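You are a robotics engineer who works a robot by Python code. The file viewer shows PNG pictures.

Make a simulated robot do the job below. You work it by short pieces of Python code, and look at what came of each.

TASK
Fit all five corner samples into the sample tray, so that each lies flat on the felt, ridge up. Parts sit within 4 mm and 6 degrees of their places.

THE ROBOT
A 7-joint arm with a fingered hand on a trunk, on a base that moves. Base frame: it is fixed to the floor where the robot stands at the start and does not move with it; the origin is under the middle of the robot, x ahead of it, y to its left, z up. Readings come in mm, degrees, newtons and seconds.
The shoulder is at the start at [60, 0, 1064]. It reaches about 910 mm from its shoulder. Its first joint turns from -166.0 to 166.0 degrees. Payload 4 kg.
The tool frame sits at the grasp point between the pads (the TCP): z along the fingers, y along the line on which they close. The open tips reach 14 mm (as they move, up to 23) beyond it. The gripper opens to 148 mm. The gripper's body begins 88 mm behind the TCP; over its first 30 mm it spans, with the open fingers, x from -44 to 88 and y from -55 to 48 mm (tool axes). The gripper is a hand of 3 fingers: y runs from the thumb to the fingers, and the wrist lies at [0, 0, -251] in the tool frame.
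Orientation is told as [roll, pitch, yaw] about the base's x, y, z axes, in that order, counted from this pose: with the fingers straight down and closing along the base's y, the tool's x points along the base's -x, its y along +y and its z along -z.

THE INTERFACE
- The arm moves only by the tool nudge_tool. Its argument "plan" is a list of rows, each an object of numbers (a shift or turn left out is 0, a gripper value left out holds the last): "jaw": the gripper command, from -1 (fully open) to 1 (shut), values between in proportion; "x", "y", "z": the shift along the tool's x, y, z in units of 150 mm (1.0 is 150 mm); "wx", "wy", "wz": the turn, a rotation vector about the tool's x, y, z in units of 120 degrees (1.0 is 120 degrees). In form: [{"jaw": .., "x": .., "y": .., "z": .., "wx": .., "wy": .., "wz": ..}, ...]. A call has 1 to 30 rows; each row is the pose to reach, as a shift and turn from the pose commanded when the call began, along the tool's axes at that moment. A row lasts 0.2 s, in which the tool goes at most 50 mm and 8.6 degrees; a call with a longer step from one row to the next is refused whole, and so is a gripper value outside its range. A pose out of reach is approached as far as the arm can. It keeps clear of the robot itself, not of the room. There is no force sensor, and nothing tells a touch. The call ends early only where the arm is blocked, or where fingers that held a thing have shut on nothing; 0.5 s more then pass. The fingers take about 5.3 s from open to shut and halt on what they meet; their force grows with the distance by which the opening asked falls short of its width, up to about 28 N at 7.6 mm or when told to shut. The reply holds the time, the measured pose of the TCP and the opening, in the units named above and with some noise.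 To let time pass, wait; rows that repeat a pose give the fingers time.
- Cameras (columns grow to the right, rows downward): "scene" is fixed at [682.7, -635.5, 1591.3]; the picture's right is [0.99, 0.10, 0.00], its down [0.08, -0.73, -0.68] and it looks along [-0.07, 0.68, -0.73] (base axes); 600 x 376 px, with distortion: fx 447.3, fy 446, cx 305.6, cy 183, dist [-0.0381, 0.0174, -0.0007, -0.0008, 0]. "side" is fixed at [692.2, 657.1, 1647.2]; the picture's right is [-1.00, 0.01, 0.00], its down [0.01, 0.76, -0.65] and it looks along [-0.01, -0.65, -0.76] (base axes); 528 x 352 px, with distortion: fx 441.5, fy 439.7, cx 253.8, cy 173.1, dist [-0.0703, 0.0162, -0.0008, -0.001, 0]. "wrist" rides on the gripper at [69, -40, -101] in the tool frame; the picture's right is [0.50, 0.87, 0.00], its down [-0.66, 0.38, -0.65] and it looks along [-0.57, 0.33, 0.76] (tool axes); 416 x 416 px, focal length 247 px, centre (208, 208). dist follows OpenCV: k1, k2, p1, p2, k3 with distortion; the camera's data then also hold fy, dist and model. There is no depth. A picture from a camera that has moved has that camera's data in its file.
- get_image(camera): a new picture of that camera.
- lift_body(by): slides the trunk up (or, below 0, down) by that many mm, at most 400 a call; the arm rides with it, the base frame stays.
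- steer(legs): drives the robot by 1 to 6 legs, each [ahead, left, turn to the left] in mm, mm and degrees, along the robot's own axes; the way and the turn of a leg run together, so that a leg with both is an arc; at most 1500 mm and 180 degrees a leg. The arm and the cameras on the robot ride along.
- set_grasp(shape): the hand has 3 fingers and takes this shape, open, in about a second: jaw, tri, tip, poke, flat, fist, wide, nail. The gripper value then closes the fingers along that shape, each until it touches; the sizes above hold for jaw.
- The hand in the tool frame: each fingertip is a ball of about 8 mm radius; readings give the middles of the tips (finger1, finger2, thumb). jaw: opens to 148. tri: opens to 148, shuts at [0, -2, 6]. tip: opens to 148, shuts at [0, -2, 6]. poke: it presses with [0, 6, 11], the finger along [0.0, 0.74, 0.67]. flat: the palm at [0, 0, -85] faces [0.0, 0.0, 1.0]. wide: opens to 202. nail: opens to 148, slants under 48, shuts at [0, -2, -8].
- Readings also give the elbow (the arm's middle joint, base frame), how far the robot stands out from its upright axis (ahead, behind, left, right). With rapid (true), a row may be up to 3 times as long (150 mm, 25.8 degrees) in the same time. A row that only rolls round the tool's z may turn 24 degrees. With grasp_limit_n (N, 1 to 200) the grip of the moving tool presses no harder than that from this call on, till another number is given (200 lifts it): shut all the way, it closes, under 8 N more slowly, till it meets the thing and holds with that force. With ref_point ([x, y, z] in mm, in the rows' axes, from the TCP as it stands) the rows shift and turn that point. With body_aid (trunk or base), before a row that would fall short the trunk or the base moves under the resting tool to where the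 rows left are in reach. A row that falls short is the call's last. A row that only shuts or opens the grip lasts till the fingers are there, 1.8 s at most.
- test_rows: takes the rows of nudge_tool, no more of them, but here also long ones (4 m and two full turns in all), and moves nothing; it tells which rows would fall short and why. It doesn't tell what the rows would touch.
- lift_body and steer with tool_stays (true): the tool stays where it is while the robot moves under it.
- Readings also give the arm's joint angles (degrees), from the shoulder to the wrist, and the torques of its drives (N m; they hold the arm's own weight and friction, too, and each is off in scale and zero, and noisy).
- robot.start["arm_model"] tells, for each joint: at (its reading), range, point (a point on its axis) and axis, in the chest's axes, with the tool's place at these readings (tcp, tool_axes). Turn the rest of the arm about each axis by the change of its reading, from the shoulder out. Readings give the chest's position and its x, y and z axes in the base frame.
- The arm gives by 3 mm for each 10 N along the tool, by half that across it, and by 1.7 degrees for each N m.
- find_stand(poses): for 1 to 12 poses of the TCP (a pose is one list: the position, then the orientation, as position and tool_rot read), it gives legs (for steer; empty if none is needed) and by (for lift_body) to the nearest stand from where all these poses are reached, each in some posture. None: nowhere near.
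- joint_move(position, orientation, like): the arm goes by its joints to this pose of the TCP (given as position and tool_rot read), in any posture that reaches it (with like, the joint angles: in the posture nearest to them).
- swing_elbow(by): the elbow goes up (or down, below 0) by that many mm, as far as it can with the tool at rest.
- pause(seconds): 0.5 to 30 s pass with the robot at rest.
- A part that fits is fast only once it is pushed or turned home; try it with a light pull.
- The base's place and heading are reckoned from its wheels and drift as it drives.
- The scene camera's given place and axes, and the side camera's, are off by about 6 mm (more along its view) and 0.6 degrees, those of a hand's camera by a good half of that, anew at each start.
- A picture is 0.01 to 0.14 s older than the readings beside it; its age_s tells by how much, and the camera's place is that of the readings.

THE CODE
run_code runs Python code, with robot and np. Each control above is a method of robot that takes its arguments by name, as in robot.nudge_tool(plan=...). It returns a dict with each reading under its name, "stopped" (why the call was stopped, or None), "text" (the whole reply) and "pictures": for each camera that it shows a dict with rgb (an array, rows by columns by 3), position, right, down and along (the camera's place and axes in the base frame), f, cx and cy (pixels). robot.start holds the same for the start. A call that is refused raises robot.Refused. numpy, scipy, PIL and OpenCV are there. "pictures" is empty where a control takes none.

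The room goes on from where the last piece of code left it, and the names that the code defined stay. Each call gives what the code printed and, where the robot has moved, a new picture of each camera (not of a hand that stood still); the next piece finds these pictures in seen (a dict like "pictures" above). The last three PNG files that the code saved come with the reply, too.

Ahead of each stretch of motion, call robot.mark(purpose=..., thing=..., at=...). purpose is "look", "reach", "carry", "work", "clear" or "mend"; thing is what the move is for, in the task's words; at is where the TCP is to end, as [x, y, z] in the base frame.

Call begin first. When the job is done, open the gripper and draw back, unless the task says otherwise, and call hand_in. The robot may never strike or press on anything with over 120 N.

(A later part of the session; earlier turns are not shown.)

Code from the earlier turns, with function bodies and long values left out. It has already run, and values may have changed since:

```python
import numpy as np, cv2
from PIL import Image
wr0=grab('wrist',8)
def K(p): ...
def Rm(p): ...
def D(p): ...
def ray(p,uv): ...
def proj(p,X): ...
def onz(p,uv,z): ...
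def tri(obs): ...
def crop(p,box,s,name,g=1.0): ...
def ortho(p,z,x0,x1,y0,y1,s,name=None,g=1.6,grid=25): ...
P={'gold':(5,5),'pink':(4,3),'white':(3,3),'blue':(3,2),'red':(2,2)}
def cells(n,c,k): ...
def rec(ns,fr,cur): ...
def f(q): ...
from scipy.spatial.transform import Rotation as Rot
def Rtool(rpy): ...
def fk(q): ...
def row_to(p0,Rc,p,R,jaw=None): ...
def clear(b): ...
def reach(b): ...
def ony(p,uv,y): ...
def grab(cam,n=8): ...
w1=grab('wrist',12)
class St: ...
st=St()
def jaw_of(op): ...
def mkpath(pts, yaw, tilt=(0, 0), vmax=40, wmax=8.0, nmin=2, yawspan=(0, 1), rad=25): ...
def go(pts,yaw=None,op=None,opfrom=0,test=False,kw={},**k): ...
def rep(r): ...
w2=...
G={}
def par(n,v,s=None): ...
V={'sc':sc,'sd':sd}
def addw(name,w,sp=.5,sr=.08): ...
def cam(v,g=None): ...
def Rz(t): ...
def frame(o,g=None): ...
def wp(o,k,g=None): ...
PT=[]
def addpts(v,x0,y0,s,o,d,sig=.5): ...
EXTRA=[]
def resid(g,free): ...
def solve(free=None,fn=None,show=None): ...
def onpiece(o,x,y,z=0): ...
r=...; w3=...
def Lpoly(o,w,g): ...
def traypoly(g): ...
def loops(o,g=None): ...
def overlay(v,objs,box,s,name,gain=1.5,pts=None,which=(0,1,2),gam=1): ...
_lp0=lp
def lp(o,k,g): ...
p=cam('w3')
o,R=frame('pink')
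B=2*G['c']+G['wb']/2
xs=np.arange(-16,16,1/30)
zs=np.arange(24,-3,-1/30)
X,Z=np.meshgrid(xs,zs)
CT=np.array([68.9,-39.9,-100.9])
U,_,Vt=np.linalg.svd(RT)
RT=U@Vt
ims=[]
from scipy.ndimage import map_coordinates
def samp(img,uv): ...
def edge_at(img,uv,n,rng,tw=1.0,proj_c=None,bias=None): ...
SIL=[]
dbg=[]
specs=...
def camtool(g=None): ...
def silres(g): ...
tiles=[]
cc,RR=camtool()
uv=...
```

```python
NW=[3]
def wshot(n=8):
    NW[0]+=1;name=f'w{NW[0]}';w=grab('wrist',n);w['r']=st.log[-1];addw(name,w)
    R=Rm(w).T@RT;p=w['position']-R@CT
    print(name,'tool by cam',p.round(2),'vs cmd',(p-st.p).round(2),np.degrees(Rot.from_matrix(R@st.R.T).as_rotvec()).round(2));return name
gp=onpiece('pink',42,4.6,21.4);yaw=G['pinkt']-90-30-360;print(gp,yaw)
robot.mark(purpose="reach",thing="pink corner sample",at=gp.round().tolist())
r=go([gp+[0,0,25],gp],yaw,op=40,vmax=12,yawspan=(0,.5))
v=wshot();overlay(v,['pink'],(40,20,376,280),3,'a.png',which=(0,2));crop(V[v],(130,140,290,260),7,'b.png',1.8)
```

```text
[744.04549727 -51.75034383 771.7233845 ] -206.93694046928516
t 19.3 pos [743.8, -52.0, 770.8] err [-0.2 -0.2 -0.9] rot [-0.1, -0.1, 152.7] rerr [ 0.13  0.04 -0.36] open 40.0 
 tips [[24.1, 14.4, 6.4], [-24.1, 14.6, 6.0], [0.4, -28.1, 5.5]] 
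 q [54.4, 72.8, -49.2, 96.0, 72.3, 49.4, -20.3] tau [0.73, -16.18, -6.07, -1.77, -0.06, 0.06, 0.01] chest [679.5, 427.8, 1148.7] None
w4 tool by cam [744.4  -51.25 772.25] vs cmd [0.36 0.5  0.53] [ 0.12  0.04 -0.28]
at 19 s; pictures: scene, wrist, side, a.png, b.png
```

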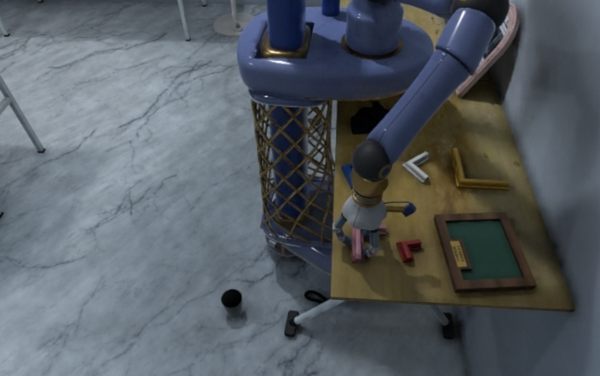

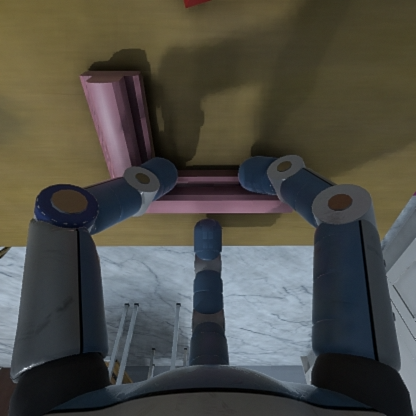

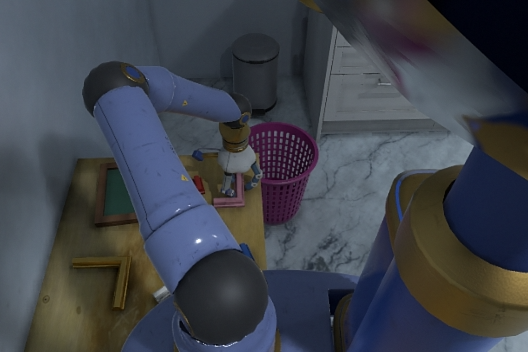

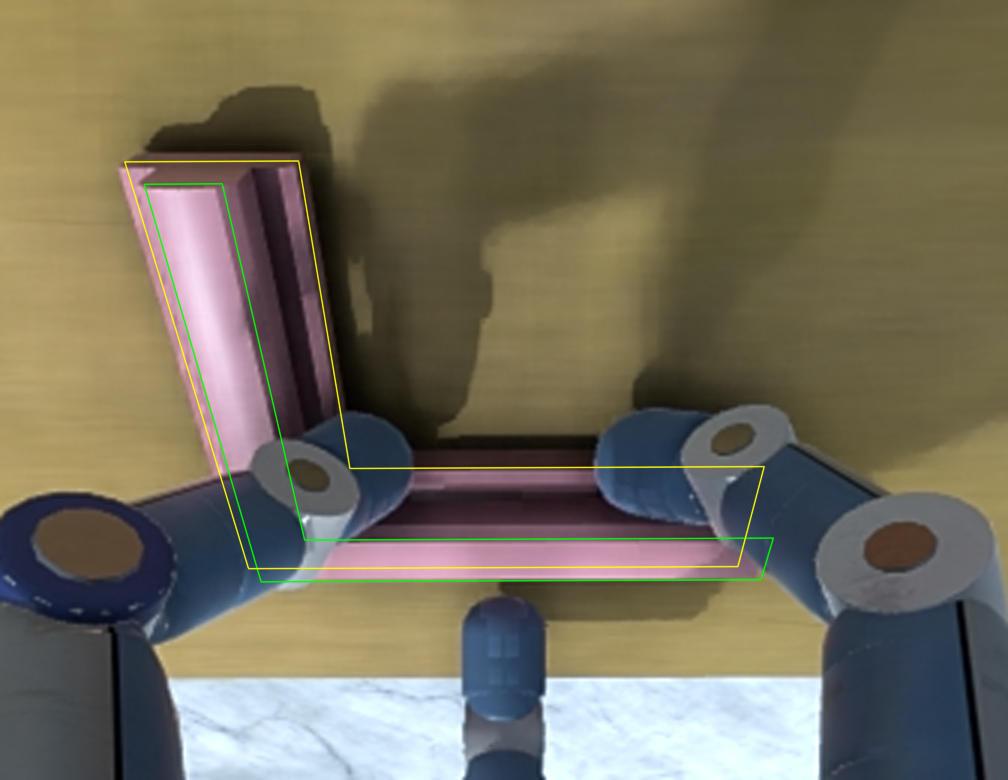

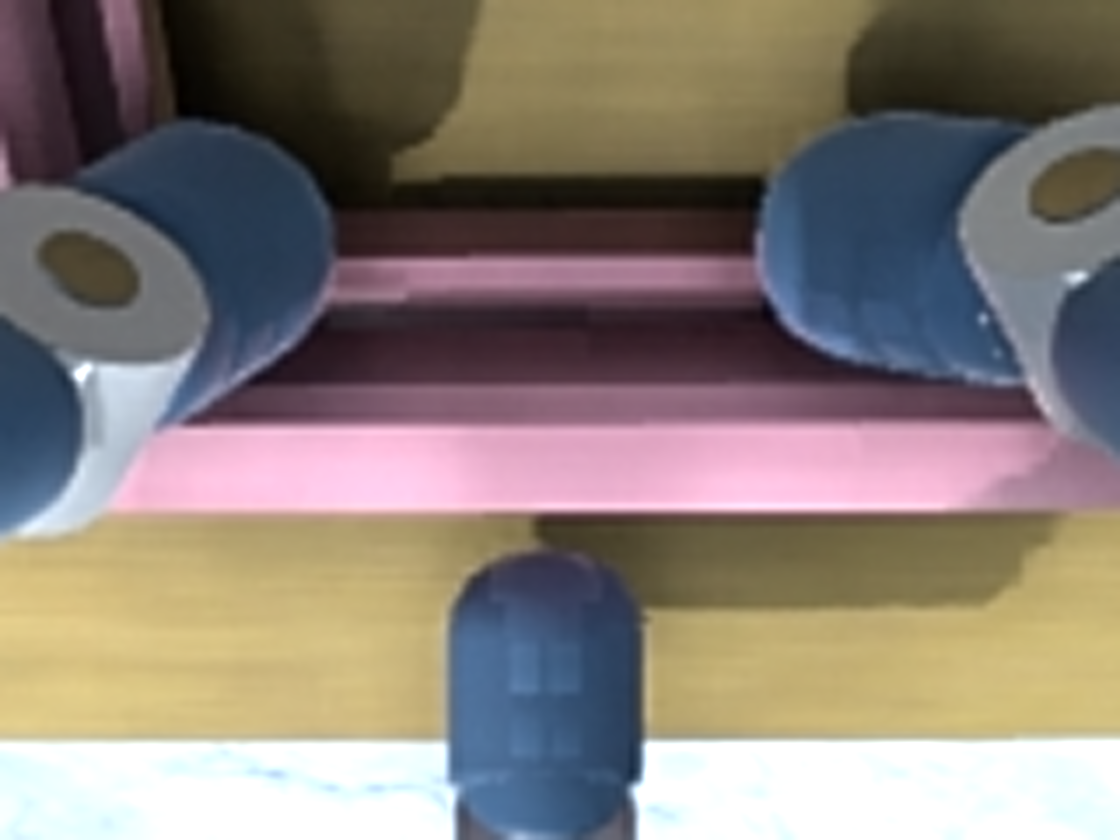

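```python
def grip(op=None,lim=None,n=1):
    j=1. if op is None else jaw_of(op);kw={} if lim is None else dict(grasp_limit_n=lim)
    r=robot.nudge_tool(plan=[{'jaw':j}]*n,**kw);st.jaw=j;st.last=r;rep(r);return r
r=grip(lim=10);print(r['text'])
v=wshot();overlay(v,['pink'],(40,20,376,280),3,'a.png',which=(0,2));crop(V[v],(130,140,290,260),7,'b.png',1.8);crop(V['w4'],(70,55,160,115),12,'c.png',1.8)
```

```text
t 21.2 pos [743.9, -50.8, 771.0] err [-0.1  1.  -0.7] rot [-0.1, -0.2, 152.7] rerr [ 0.18  0.13 -0.36] open 20.4 
 tips [[8.5, 1.4, 0.6], [-17.5, 12.1, 6.2], [0.1, -13.2, 3.7]] 
 q [54.3, 72.8, -49.3, 96.0, 72.2, 49.4, -20.2] tau [0.49, -15.72, -5.27, -1.54, 0.04, -0.11, -0.07] chest [679.5, 428.0, 1148.8] None
t: 21.2
position: [743.9, -50.8, 771.0]
tool_rot: [-0.1, -0.2, 152.7]
opening: 20.4
shape: jaw
fingertips: [[8.5, 1.4, 0.6], [-17.5, 12.1, 6.2], [0.1, -13.2, 3.7]]
joint angles: [54.3, 72.8, -49.3, 96.0, 72.2, 49.4, -20.2]
joint torques: [0.49, -15.72, -5.27, -1.54, 0.04, -0.11, -0.07]
elbow: [906.4, 144.9, 1222.4]
joints allow a turn about the tool's z of: [190.0, -250.0]
trunk travel left (down, up): [-584.0, 6.0]
robot x, y, heading: [681.7, 428.3, -0.2]
stands out: [311.0, 342.0, 329.0, 536.0]
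chest position: [679.5, 428.0, 1148.8]
chest axes: [[1.0, -0.0037, 0.0], [0.0037, 1.0, -0.0001], [0.0, 0.0001, 1.0]]
w5 tool by cam [744.21 -51.16 772.9 ] vs cmd [0.16 0.59 1.18] [ 0.13  0.15 -0.34]
at 21 s; pictures: scene, wrist, side, a.png, b.png, c.png
```

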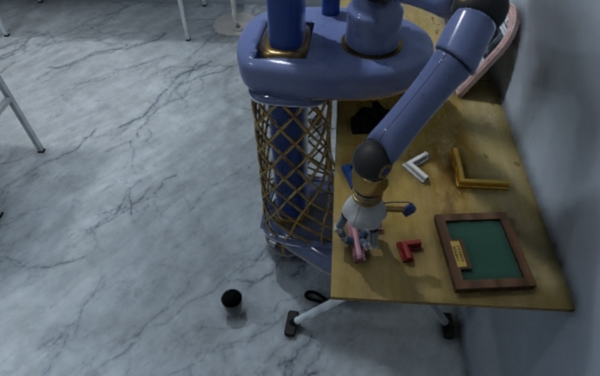

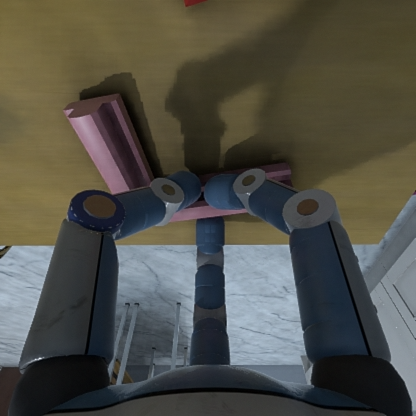

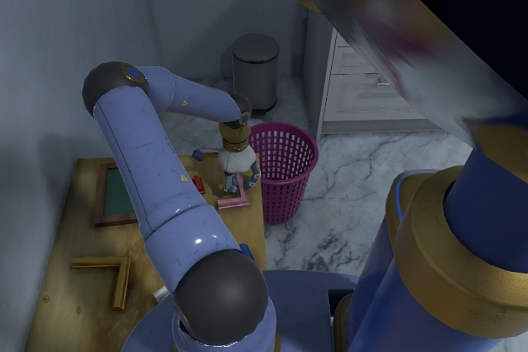

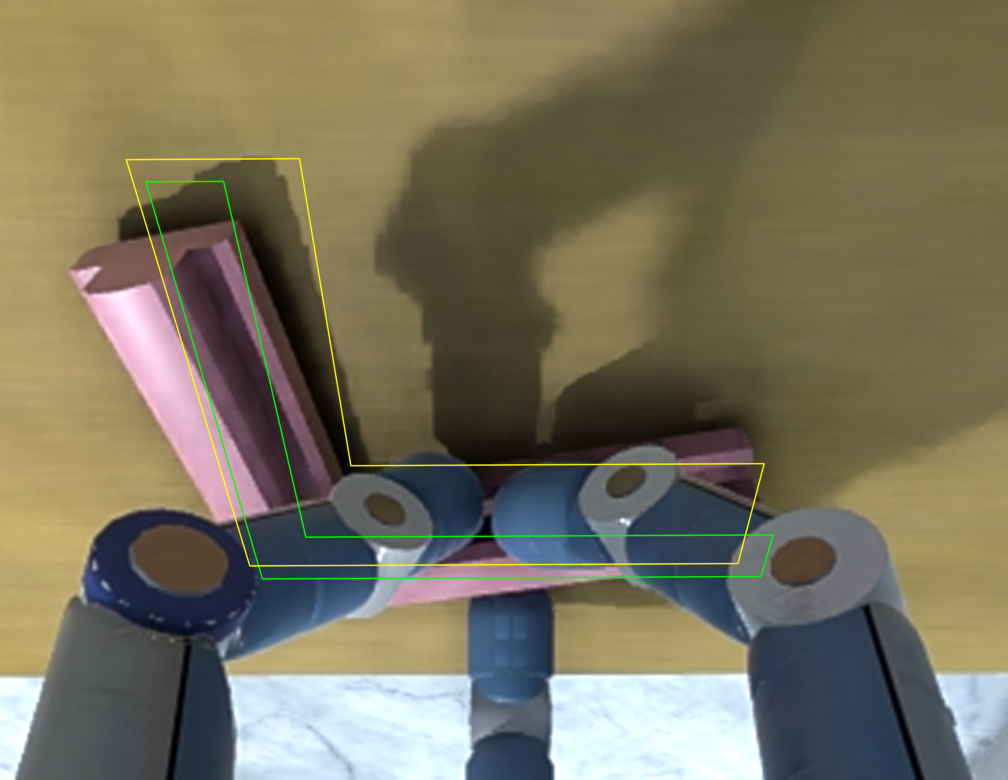

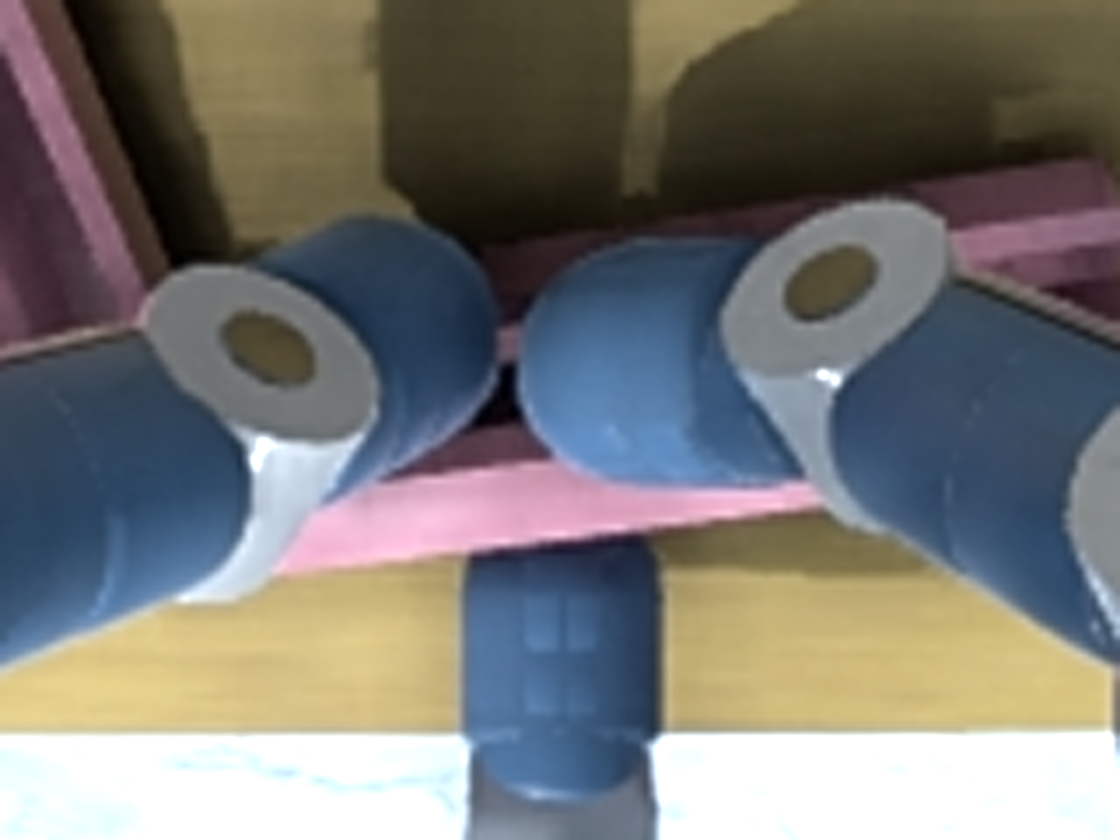

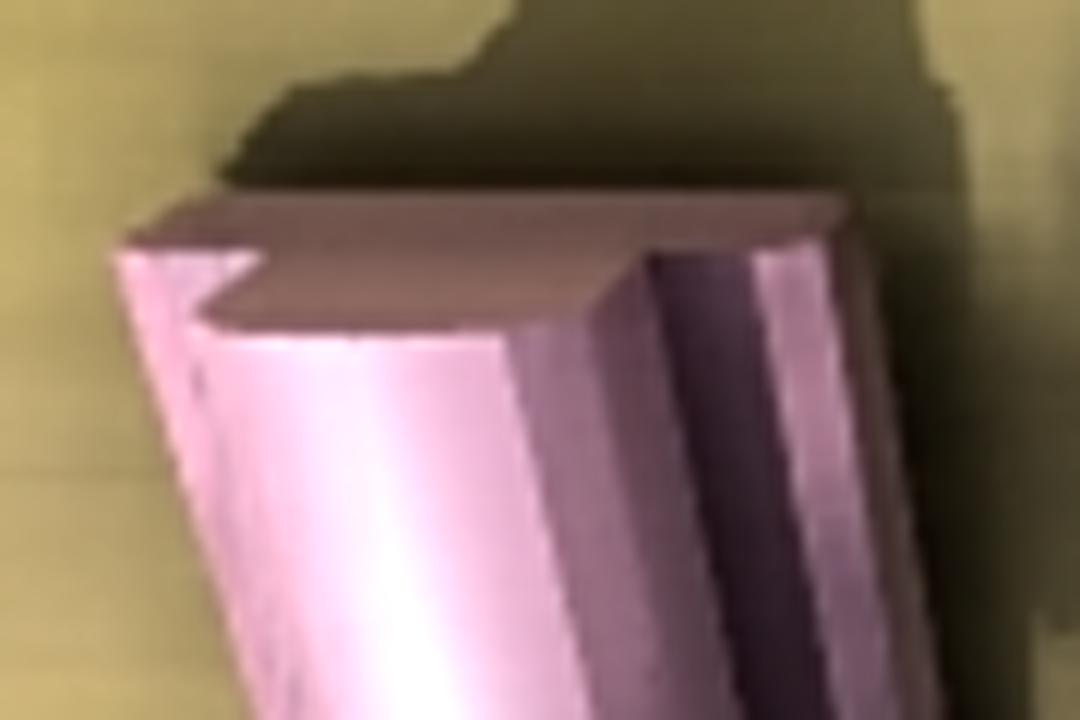

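```python
robot.mark(purpose="mend",thing="pink corner sample",at=st.p.round().tolist())
r=grip(40)
v=wshot();overlay(v,['pink'],(40,20,376,280),3,'a.png',which=(0,2));crop(V[v],(55,55,175,135),9,'b.png',1.8)
```

```text
t 22.4 pos [744.4, -51.8, 770.4] err [ 0.4 -0.  -1.3] rot [-0.1, -0.1, 152.7] rerr [ 0.13  0.04 -0.36] open 42.0 
 tips [[27.6, 15.9, 7.1], [-23.7, 14.3, 5.6], [0.6, -28.3, 5.5]] 
 q [54.4, 72.8, -49.2, 96.0, 72.3, 49.4, -20.3] tau [0.48, -16.25, -5.82, -1.62, -0.03, 0.09, -0.01] chest [679.4, 427.8, 1148.7] None
w6 tool by cam [744.28 -51.45 771.97] vs cmd [0.24 0.3  0.24] [ 0.11  0.05 -0.3 ]
at 22 s; pictures: scene, wrist, side, a.png, b.png
```

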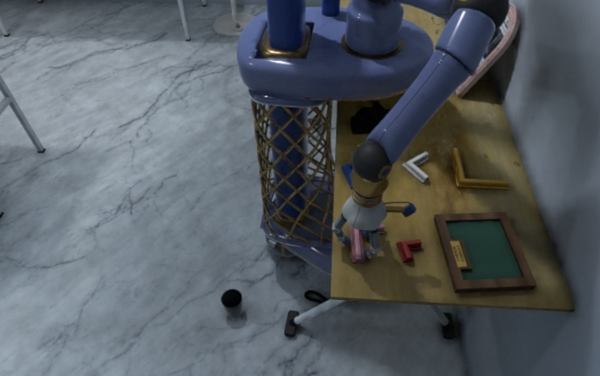

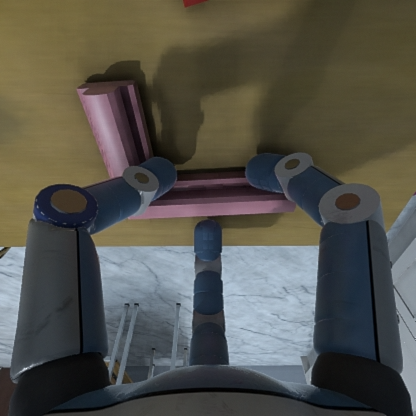

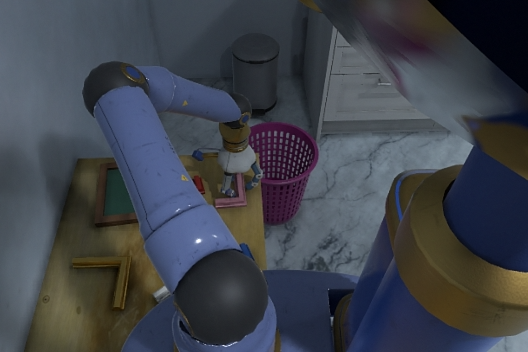

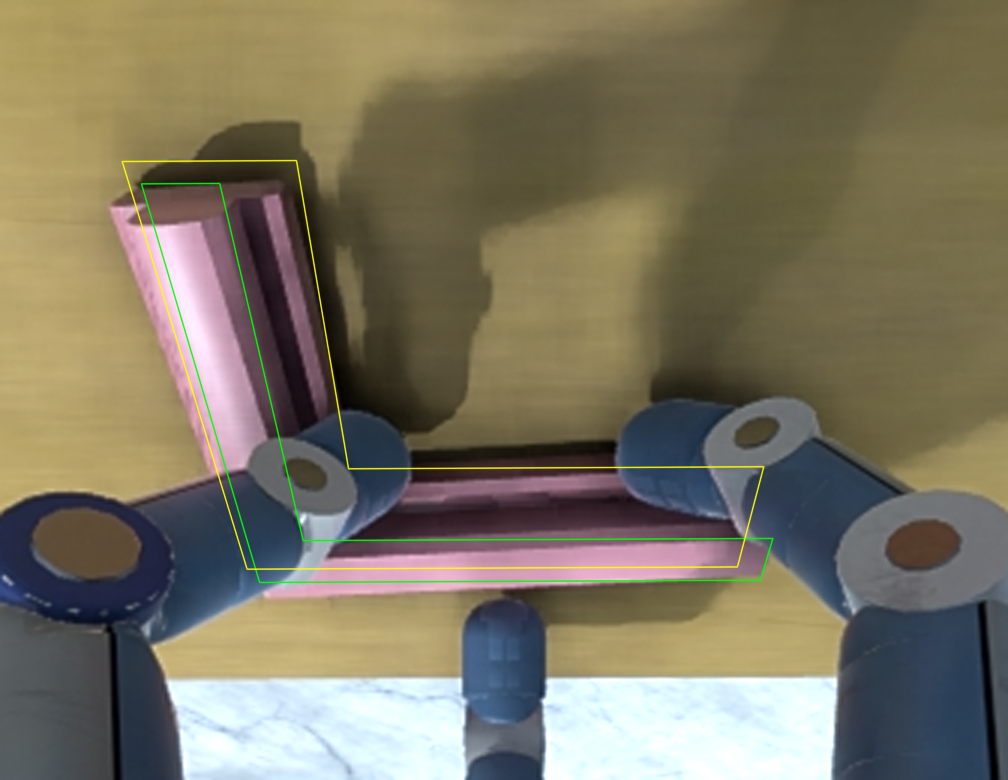

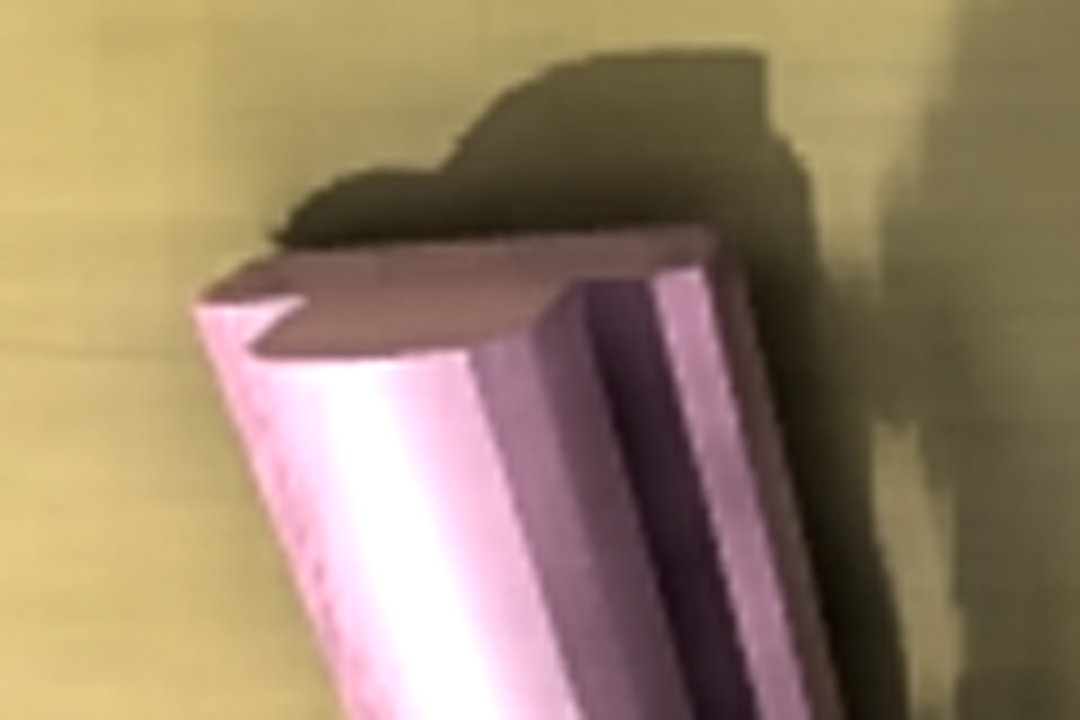

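```python
par('ww',12.5,1.5);par('hw',17,2)
def lp(o,k,g):
    if o=='tray' or k in('ri','ro','ra','rb','bo'): return _lp0(o,k,g)
    lv,i=k[0],int(k[1]);q=Lpoly(o,{'t':g['wr'],'w':g['ww'],'v':g['ww']}.get(lv,g['wb']),g)[i]
    return (q[0],q[1],{'t':g['ht'],'s':g['hb'],'f':0,'w':g['hw'],'v':g['hb']}[lv])
def frame(o,g=None):
    g=G if g is None else g
    if o=='tray': return np.array([g['tx'],g['ty'],g['zr']]),Rz(g['tth'])
    if o+'z' in g: return np.array([g[o+'x'],g[o+'y'],g[o+'z']]),Rz(g[o+'t'])@cv2.Rodrigues(np.radians([g[o+'a'],g[o+'b'],0.]))[0]
    if '_T' in o: return np.array([g['tx'],g['ty'],g['zr']-g['dep']])+Rz(g['tth'])@[g[o+'x'],g[o+'y'],0],Rz(g['tth']+g[o+'t'])
    return np.array([g[o+'x'],g[o+'y'],g['zt']]),Rz(g[o+'t'])
def clone(o,n):
    for k,s in(('x',10),('y',10),('t',10)): par(n+k,G[o+k],s)
PT[:]=[p for p in PT if not(p[0]=='w3' and p[2][0]=='t')]
addpts('w3',105,30,14,'pink',dict(w4=(572,316),v4=(603,284),rb=(385,334)),.4)
addpts('w4',70,55,12,'pink',dict(f5=(212,191),f4=(853,196),s5=(112,251),s4=(824,243),v5=(264,249),v4=(652,253),w5=(193,316),w4=(586,315),rb=(375,336)),.35)
clone('pink','pink_1')
addpts('w6',55,55,9,'pink_1',dict(f5=(270,254),f4=(722,228),s5=(191,305),s4=(702,268),v5=(307,296),v4=(581,280),w5=(246,349),w4=(529,334),rb=(378,360)),.35)
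EDG=[]  # (view,obj,k1,k2,uv points,sigma)
def edgeres(g,E=None):
    out=[np.zeros(0)];cs={}
    for v,o,k1,k2,uv,s in (EDG if E is None else E):
        if v not in cs: cs[v]=cam(v,g)
        a,b=proj(cs[v],[wp(o,k1,g),wp(o,k2,g)]);t=(b-a)/np.linalg.norm(b-a);out.append(((uv-a)@np.array([-t[1],t[0]]))/s)
    return np.concatenate(out)
def addedge(v,x0,y0,s,o,k1,k2,pts,sig=.35):
    EDG.append((v,o,k1,k2,(np.array(pts,float)+.5)/s-.5+[x0,y0],sig))
addedge('w4',130,140,7,'pink','f2','f3',[(360,209),(740,207)]);addedge('w4',130,140,7,'pink','s2','s3',[(360,258),(740,256)]);addedge('w4',130,140,7,'pink','w2','w3',[(300,386),(900,383)])
addedge('w3',125,110,7,'pink','w2','w3',[(270,266),(950,259)])
addedge('w6',40,20,3,'pink_1','s2','s3',[(420,483),(610,474)],.5)
EXTRA[:]=[silres,edgeres]
SHOW=lambda:[n for n in G if n[:2] not in('sc','sd') and not(n[0]=='w' and n[1].isdigit())]
solve(show=SHOW())
def loops(o,g=None):
    g=G if g is None else g;p,R=frame(o,g)
    if o=='tray':
        m=g['rim'];L=[(traypoly(g),0),(traypoly(g),-g['dep']),(np.array([(-m,-m),(g['W']+m,-m),(g['W']+m,g['H']+m),(-m,g['H']+m)]),0)]
    else: L=[(Lpoly(o,g['ww'],g),g['hw']),(Lpoly(o,g['wb'],g),0),(Lpoly(o,g['wb'],g),g['hb'])]
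    return [p+np.c_[l,np.full(len(l),z)]@R.T for l,z in L]
overlay('w6',['pink_1'],(60,60,310,230),5,'a.png');overlay('w4',['pink'],(60,60,310,230),5,'b.png')
print([round(G[f'w4_{i}'],2) for i in range(6)],[round(G[f'w3_{i}'],2) for i in range(6)])
```

```text
rms 0.69 449 c=26.00(0.12) wb=24.81(0.16) wr=10.96(0.40) hb=8.05(0.22) ht=18.77(0.32) zt=749.03(0.78) tx=961.52(0.70) ty=-126.94(0.92) tth=8.99(0.15) W=129.29(0.60) H=154.66(0.71) rim=19.63(0.29) zr=767.11(0.96) dep=7.00(3.00) bx=25.00(0.54) by0=26.17(0.85) by1=102.91(0.86) goldx=992.09(0.68) goldy=162.30(0.66) goldt=3.39(0.27) pinkx=736.77(0.49) pinky=-9.85(0.39) pinkt=273.08(0.13) whitex=862.48(0.68) whitey=209.62(0.79) whitet=-49.19(0.57) bluex=703.29(1.09) bluey=179.73(1.31) bluet=291.10(1.20) redx=840.75(0.59) redy=-46.91(0.70) redt=286.93(0.82) wm0=-0.30(0.31) wm1=-2.61(0.25) wm2=-4.38(0.30) wm3=-0.16(0.08) wm4=-0.22(0.11) wm5=-0.14(0.06) rv=8.49(0.09) ww=13.30(0.12) hw=16.88(0.24) pink_1x=732.03(0.70) pink_1y=-10.35(0.69) pink_1t=276.23(0.27)
[0.39, -0.27, -0.12, 0.02, -0.03, -0.02] [-0.29, 0.07, 0.13, 0.01, 0.04, 0.02]
at 22 s; pictures: a.png, b.png
```

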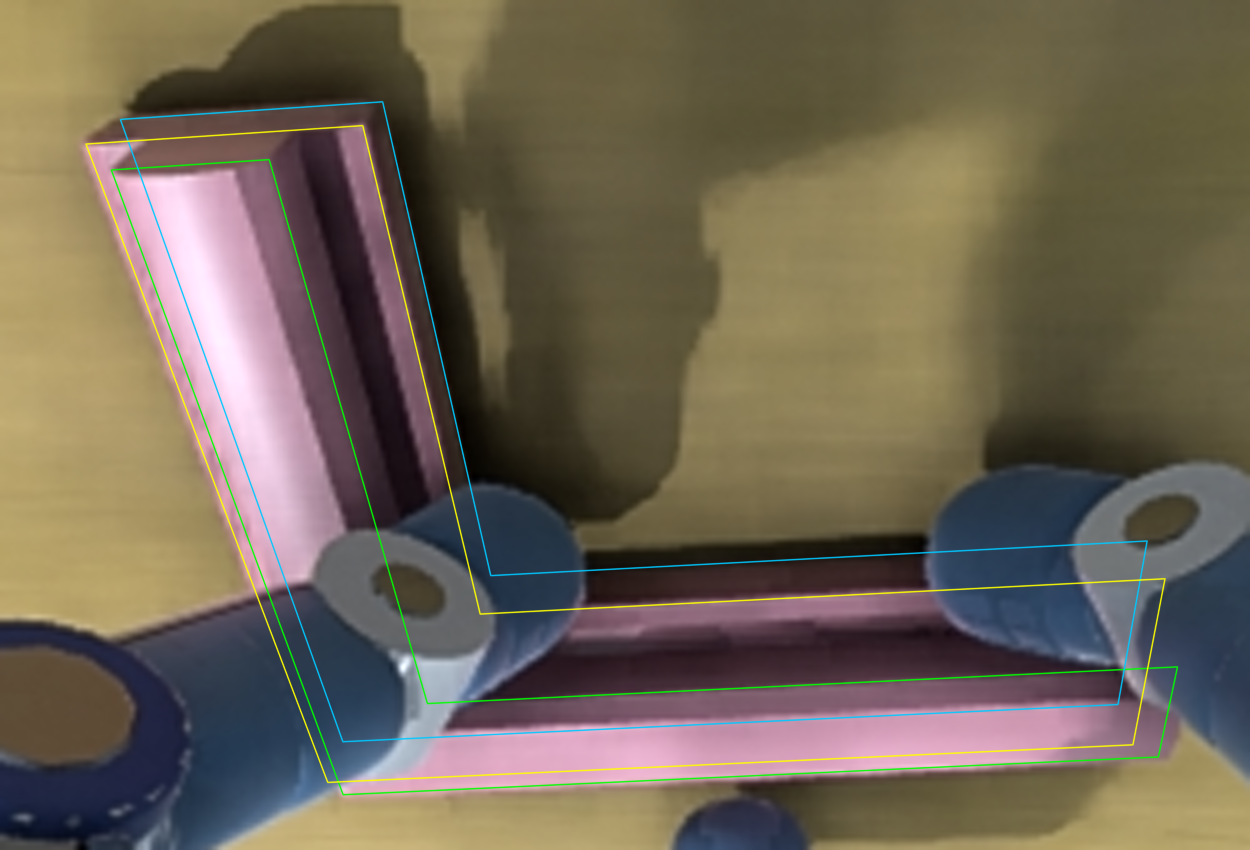

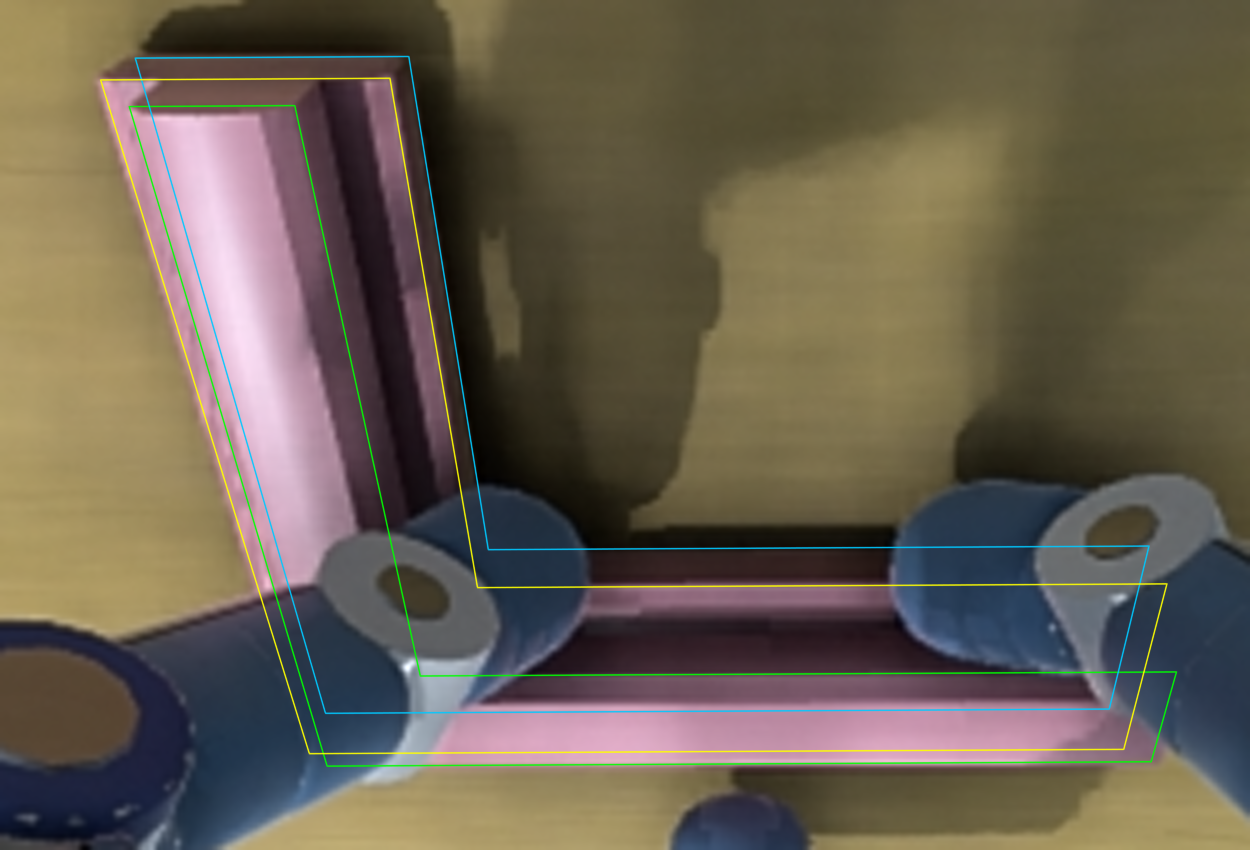

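```python
gp=onpiece('pink_1',31,-4.9,23.2);yaw=G['pink_1t']+180-720;print(gp,yaw)
def ontray(x,y,z=0):
    p,R=frame('tray');return p+R@np.array([x,y,z])
tp=ontray(3.5*25.8-31,4.5*25.8+4.9,40)
print(robot.test_rows(plan=[row_to(st.p,st.R,gp,Rtool([0,0,yaw])),row_to(st.p,st.R,gp+[0,0,50],Rtool([0,0,yaw])),row_to(st.p,st.R,tp,Rtool([0,0,9]))])['text'])
robot.mark(purpose="mend",thing="pink corner sample",at=gp.round().tolist())
r=go([st.p+[0,0,18],gp+[0,0,18],gp],yaw,op=38,vmax=10,yawspan=(.29,.71),rad=5);print(r['elbow'])
v=wshot();overlay(v,['pink_1'],(40,20,376,280),3,'a.png',which=(0,2))
```

```text
[730.52596497 -41.69441469 772.22814822] -263.76782220532135
every row is in reach
fingertips at the last pose, as now bent (base frame): [[972.0, 13.0, 801.0], [1023.0, 19.0, 801.0], [1006.0, -26.0, 801.0]]
t 25.2 pos [730.3, -41.1, 772.5] err [-0.2  0.6  0.3] rot [-0.1, 0.0, 96.2] rerr [ 0.01 -0.1  -0.03] open 37.0 
 tips [[22.9, 14.1, 5.5], [-23.7, 13.2, 5.6], [0.3, -26.0, 5.9]] 
 q [52.4, 75.3, -53.8, 98.8, 78.3, 53.0, 31.3] tau [0.68, -16.27, -6.11, -0.98, 0.07, -0.04, -0.08] chest [679.5, 427.8, 1148.4] None
[915.9, 145.4, 1212.0]
w7 tool by cam [730.78 -40.77 772.21] vs cmd [ 0.25  0.93 -0.01] [ 0.03 -0.15 -0.15]
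at 25 s; pictures: scene, wrist, side, a.png
```

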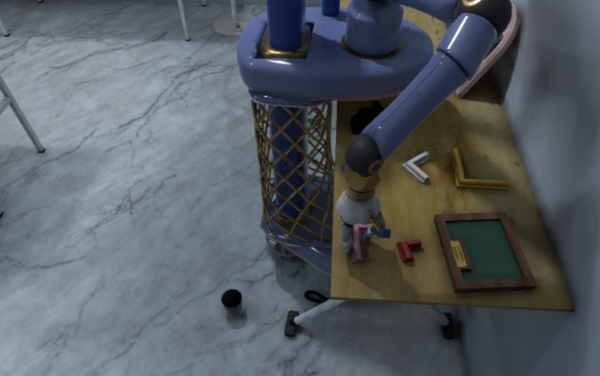

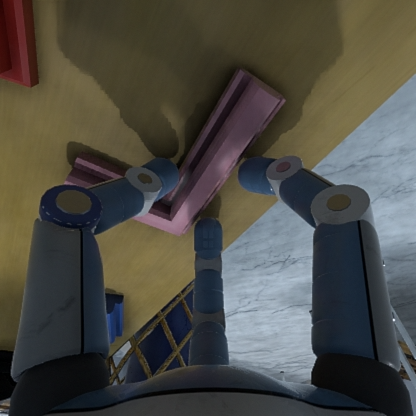

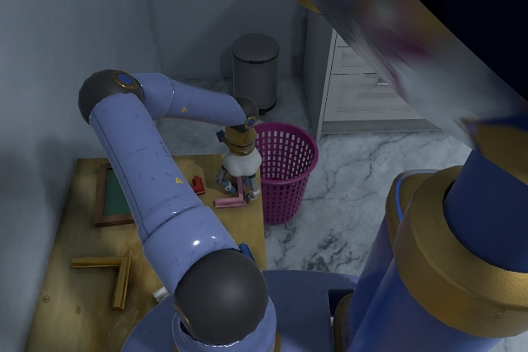

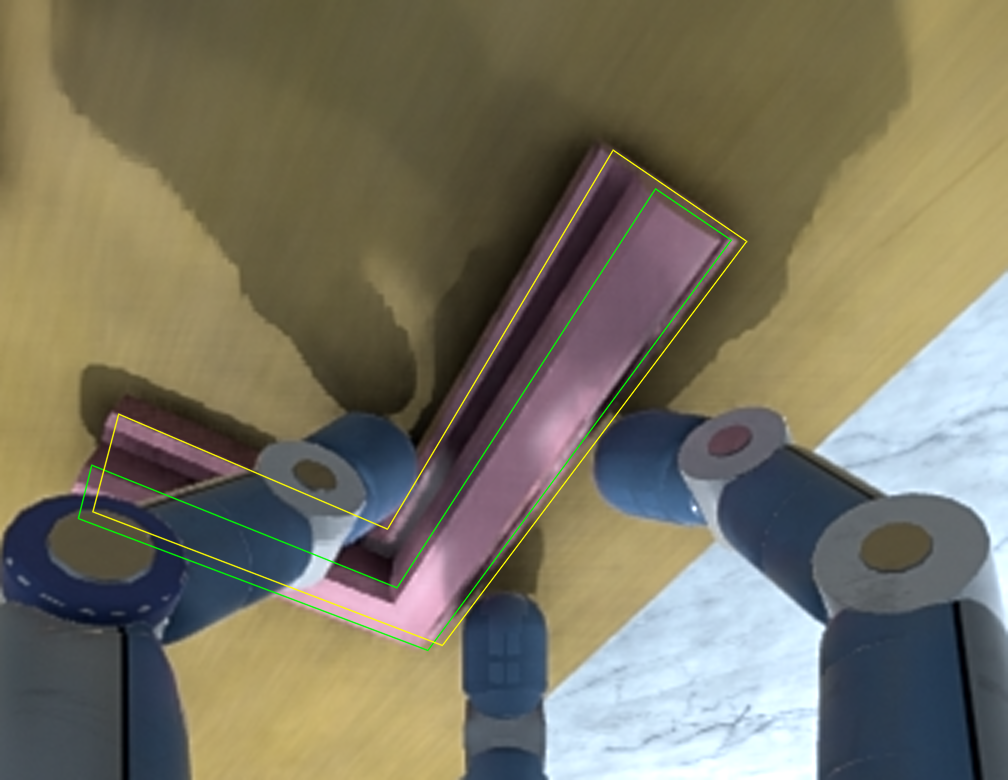

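```python
r=grip(lim=5)
v=wshot();overlay(v,['pink_1'],(40,20,376,280),3,'a.png',which=(0,2));crop(V['w7'],(200,55,300,135),11,'b.png',2.2);crop(V['w7'],(55,140,215,245),7,'c.png',2.0)
```

```text
t 26.9 pos [730.4, -41.2, 772.6] err [-0.1  0.5  0.4] rot [-0.1, 0.0, 96.2] rerr [ 0.01 -0.1  -0.03] open 20.8 
 tips [[10.7, 8.1, 3.4], [-10.2, 7.4, 3.9], [0.5, -18.2, 5.2]] 
 q [52.4, 75.3, -53.8, 98.8, 78.2, 53.0, 31.2] tau [0.77, -15.76, -6.18, -1.2, 0.1, -0.06, -0.11] chest [679.5, 427.7, 1148.4] None
w8 tool by cam [730.97 -40.84 772.31] vs cmd [0.45 0.85 0.08] [ 0.02 -0.13 -0.08]
at 27 s; pictures: scene, wrist, side, a.png, b.png, c.png
```

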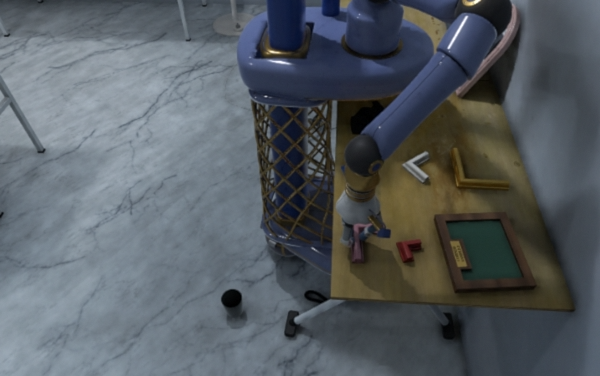

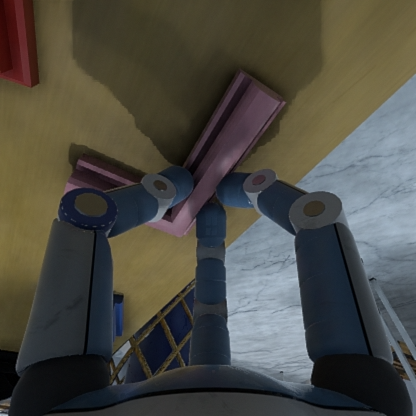

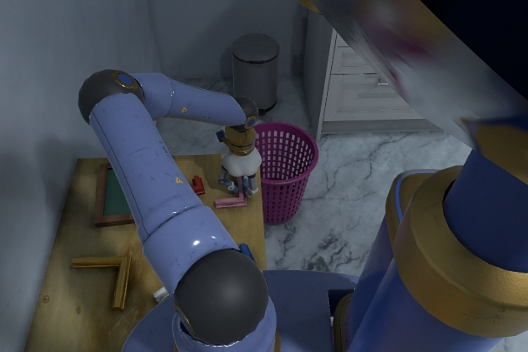

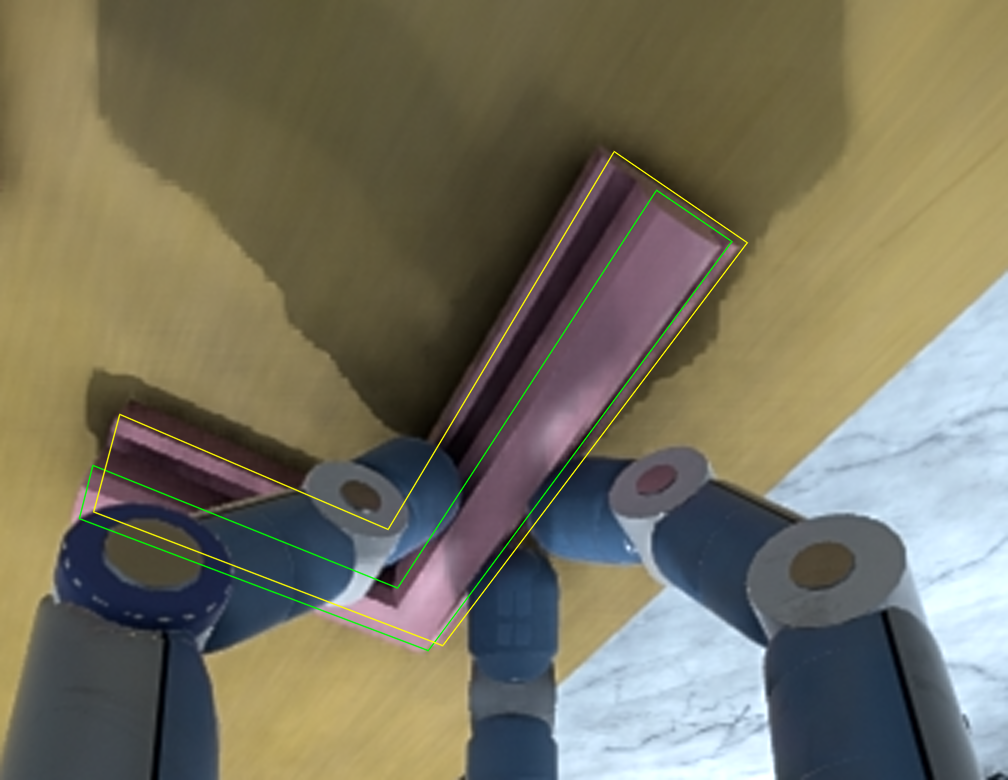

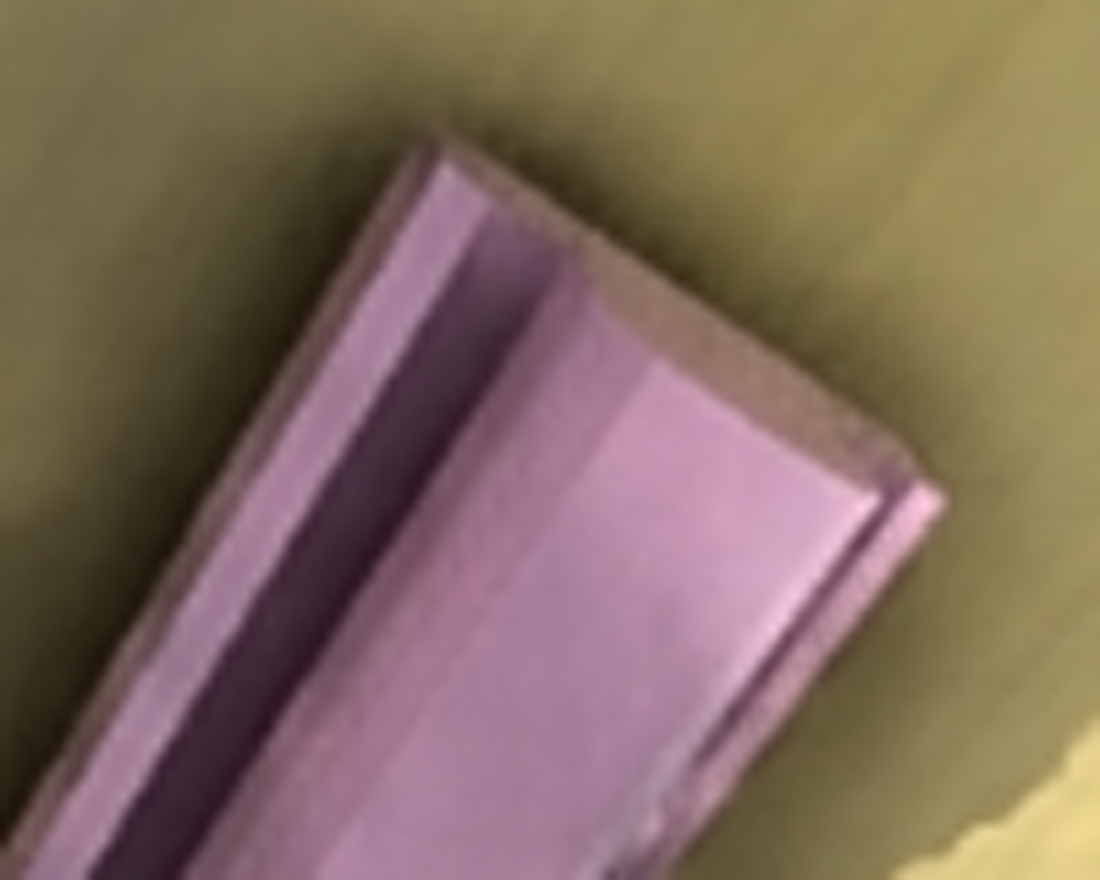

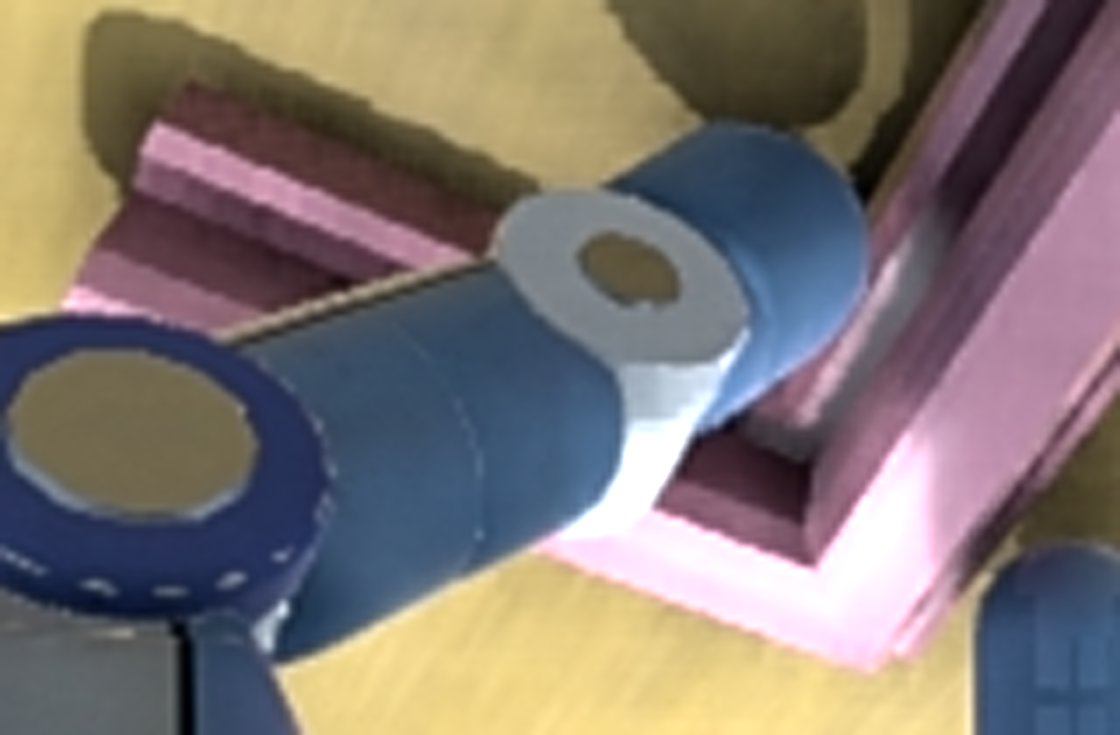

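```python
tp=ontray(3.5*25.8-31,4.5*25.8+4.9,17)
robot.mark(purpose="carry",thing="pink corner sample",at=tp.round().tolist())
r=go([st.p+[0,0,32]],vmax=10)
v=wshot()
Image.fromarray(np.clip(np.vstack([cv2.resize(V[k]['rgbf'][55:250,50:310].astype(np.float32),None,fx=3,fy=3,interpolation=cv2.INTER_CUBIC) for k in('w8',v)])*1.8,0,255).astype(np.uint8)).save('a.png')
```

```text
t 28.5 pos [729.3, -43.0, 805.1] err [-1.2 -1.3  0.9] rot [-0.1, 0.0, 96.2] rerr [ 0.01 -0.1  -0.03] open 20.5 
 tips [[9.9, 7.5, 4.1], [-9.8, 6.2, 3.2], [0.5, -18.2, 5.2]] 
 q [50.8, 72.4, -57.0, 100.4, 75.8, 55.7, 32.0] tau [0.35, -16.12, -6.48, -1.58, 0.0, 0.06, -0.04] chest [679.5, 427.8, 1148.7] None
w9 tool by cam [730.85 -41.18 806.01] vs cmd [0.32 0.51 1.78] [ 0.06 -0.06 -0.07]
at 29 s; pictures: scene, wrist, side, a.png
```

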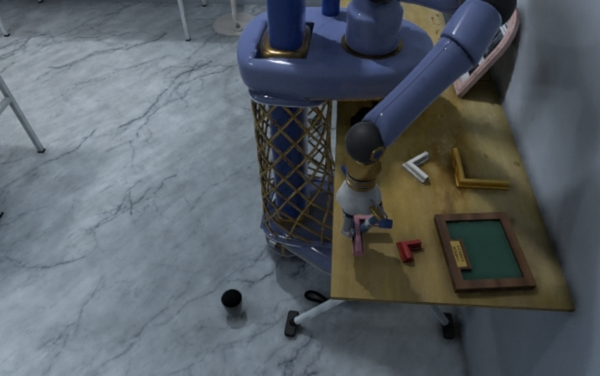

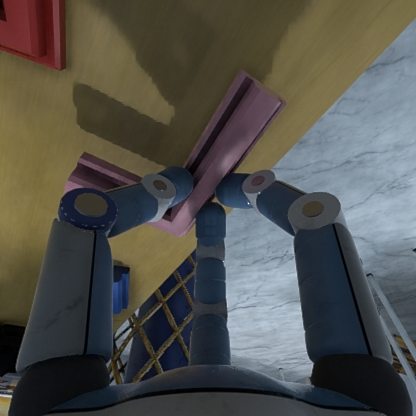

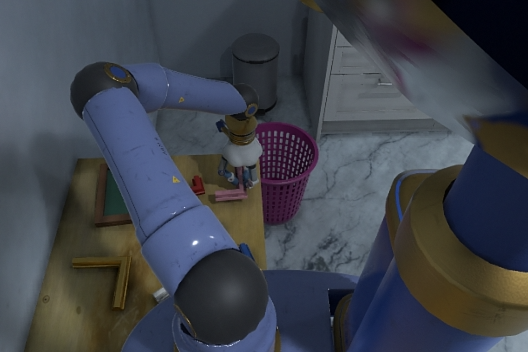

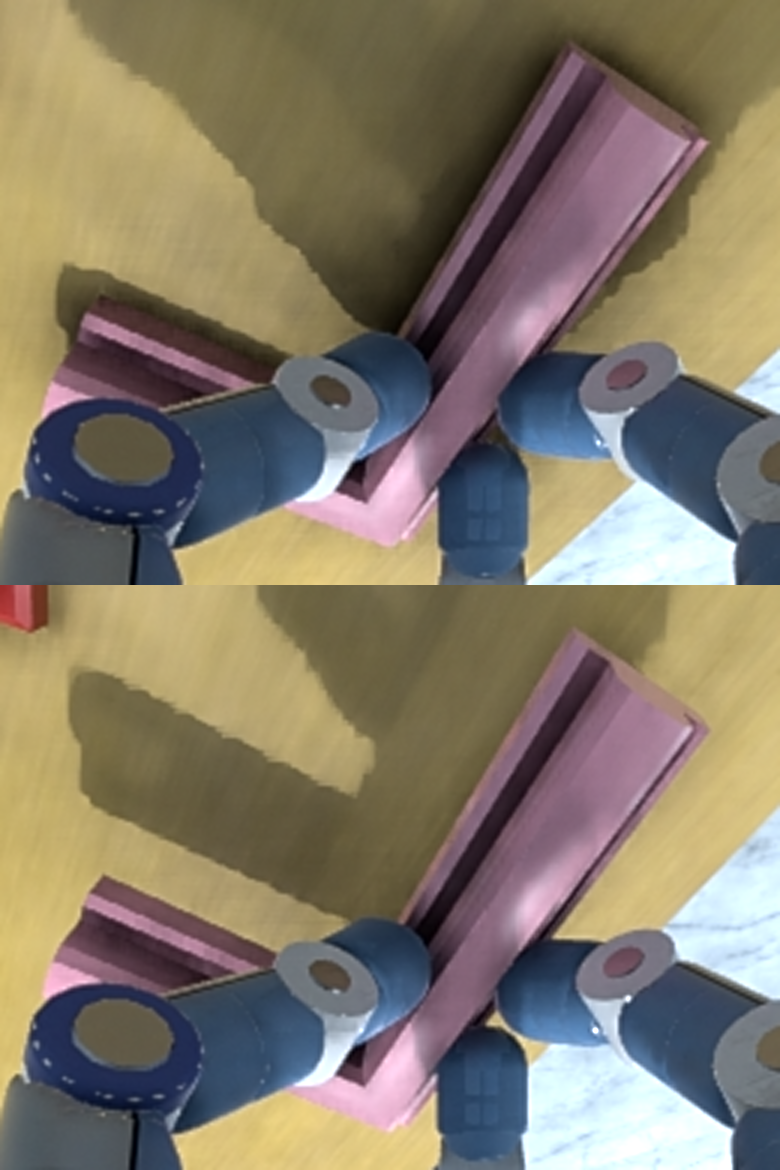

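```python
tp=ontray(3.5*25.8-31,4.5*25.8+4.9,36);yaw=G['tth']-360
mid=(st.p+tp)/2+[0,0,25]
if go([mid,tp],yaw,test=True,rad=120):
    r=go([mid,tp],yaw,vmax=25,wmax=7,rad=120);print(r['elbow'])
    v=wshot(10);overlay(v,['tray'],(0,0,416,300),3,'a.png',2.0,which=(0,));crop(V[v],(150,30,350,190),6,'b.png',2.4)
```

```text
13 every row is in reach
fingertips at the last pose, as now bent (base frame): [[990.0, 8.0, 799.0], [1010.0, 10.0, 799.0], [1004.0, -16.0, 798.0]]
t 31.9 pos [1001.8, 2.6, 802.0] err [ 0.6  0.8 -1.1] rot [-0.1, -0.1, 9.0] rerr [-0.08 -0.11  0.01] open 20.5 
 tips [[9.9, 7.5, 4.1], [-9.8, 6.2, 3.2], [0.5, -18.2, 5.2]] 
 q [18.9, 77.9, -61.2, 92.6, 77.6, 61.3, 155.6] tau [0.55, -16.3, -7.19, -1.38, -0.07, 0.06, -0.05] chest [679.5, 427.6, 1148.6] None
[1043.1, 290.0, 1200.5]
w10 tool by cam [1001.56    1.58  804.02] vs cmd [ 0.37 -0.26  0.91] [-0.   -0.03  0.01]
at 32 s; pictures: scene, wrist, side, a.png, b.png
```

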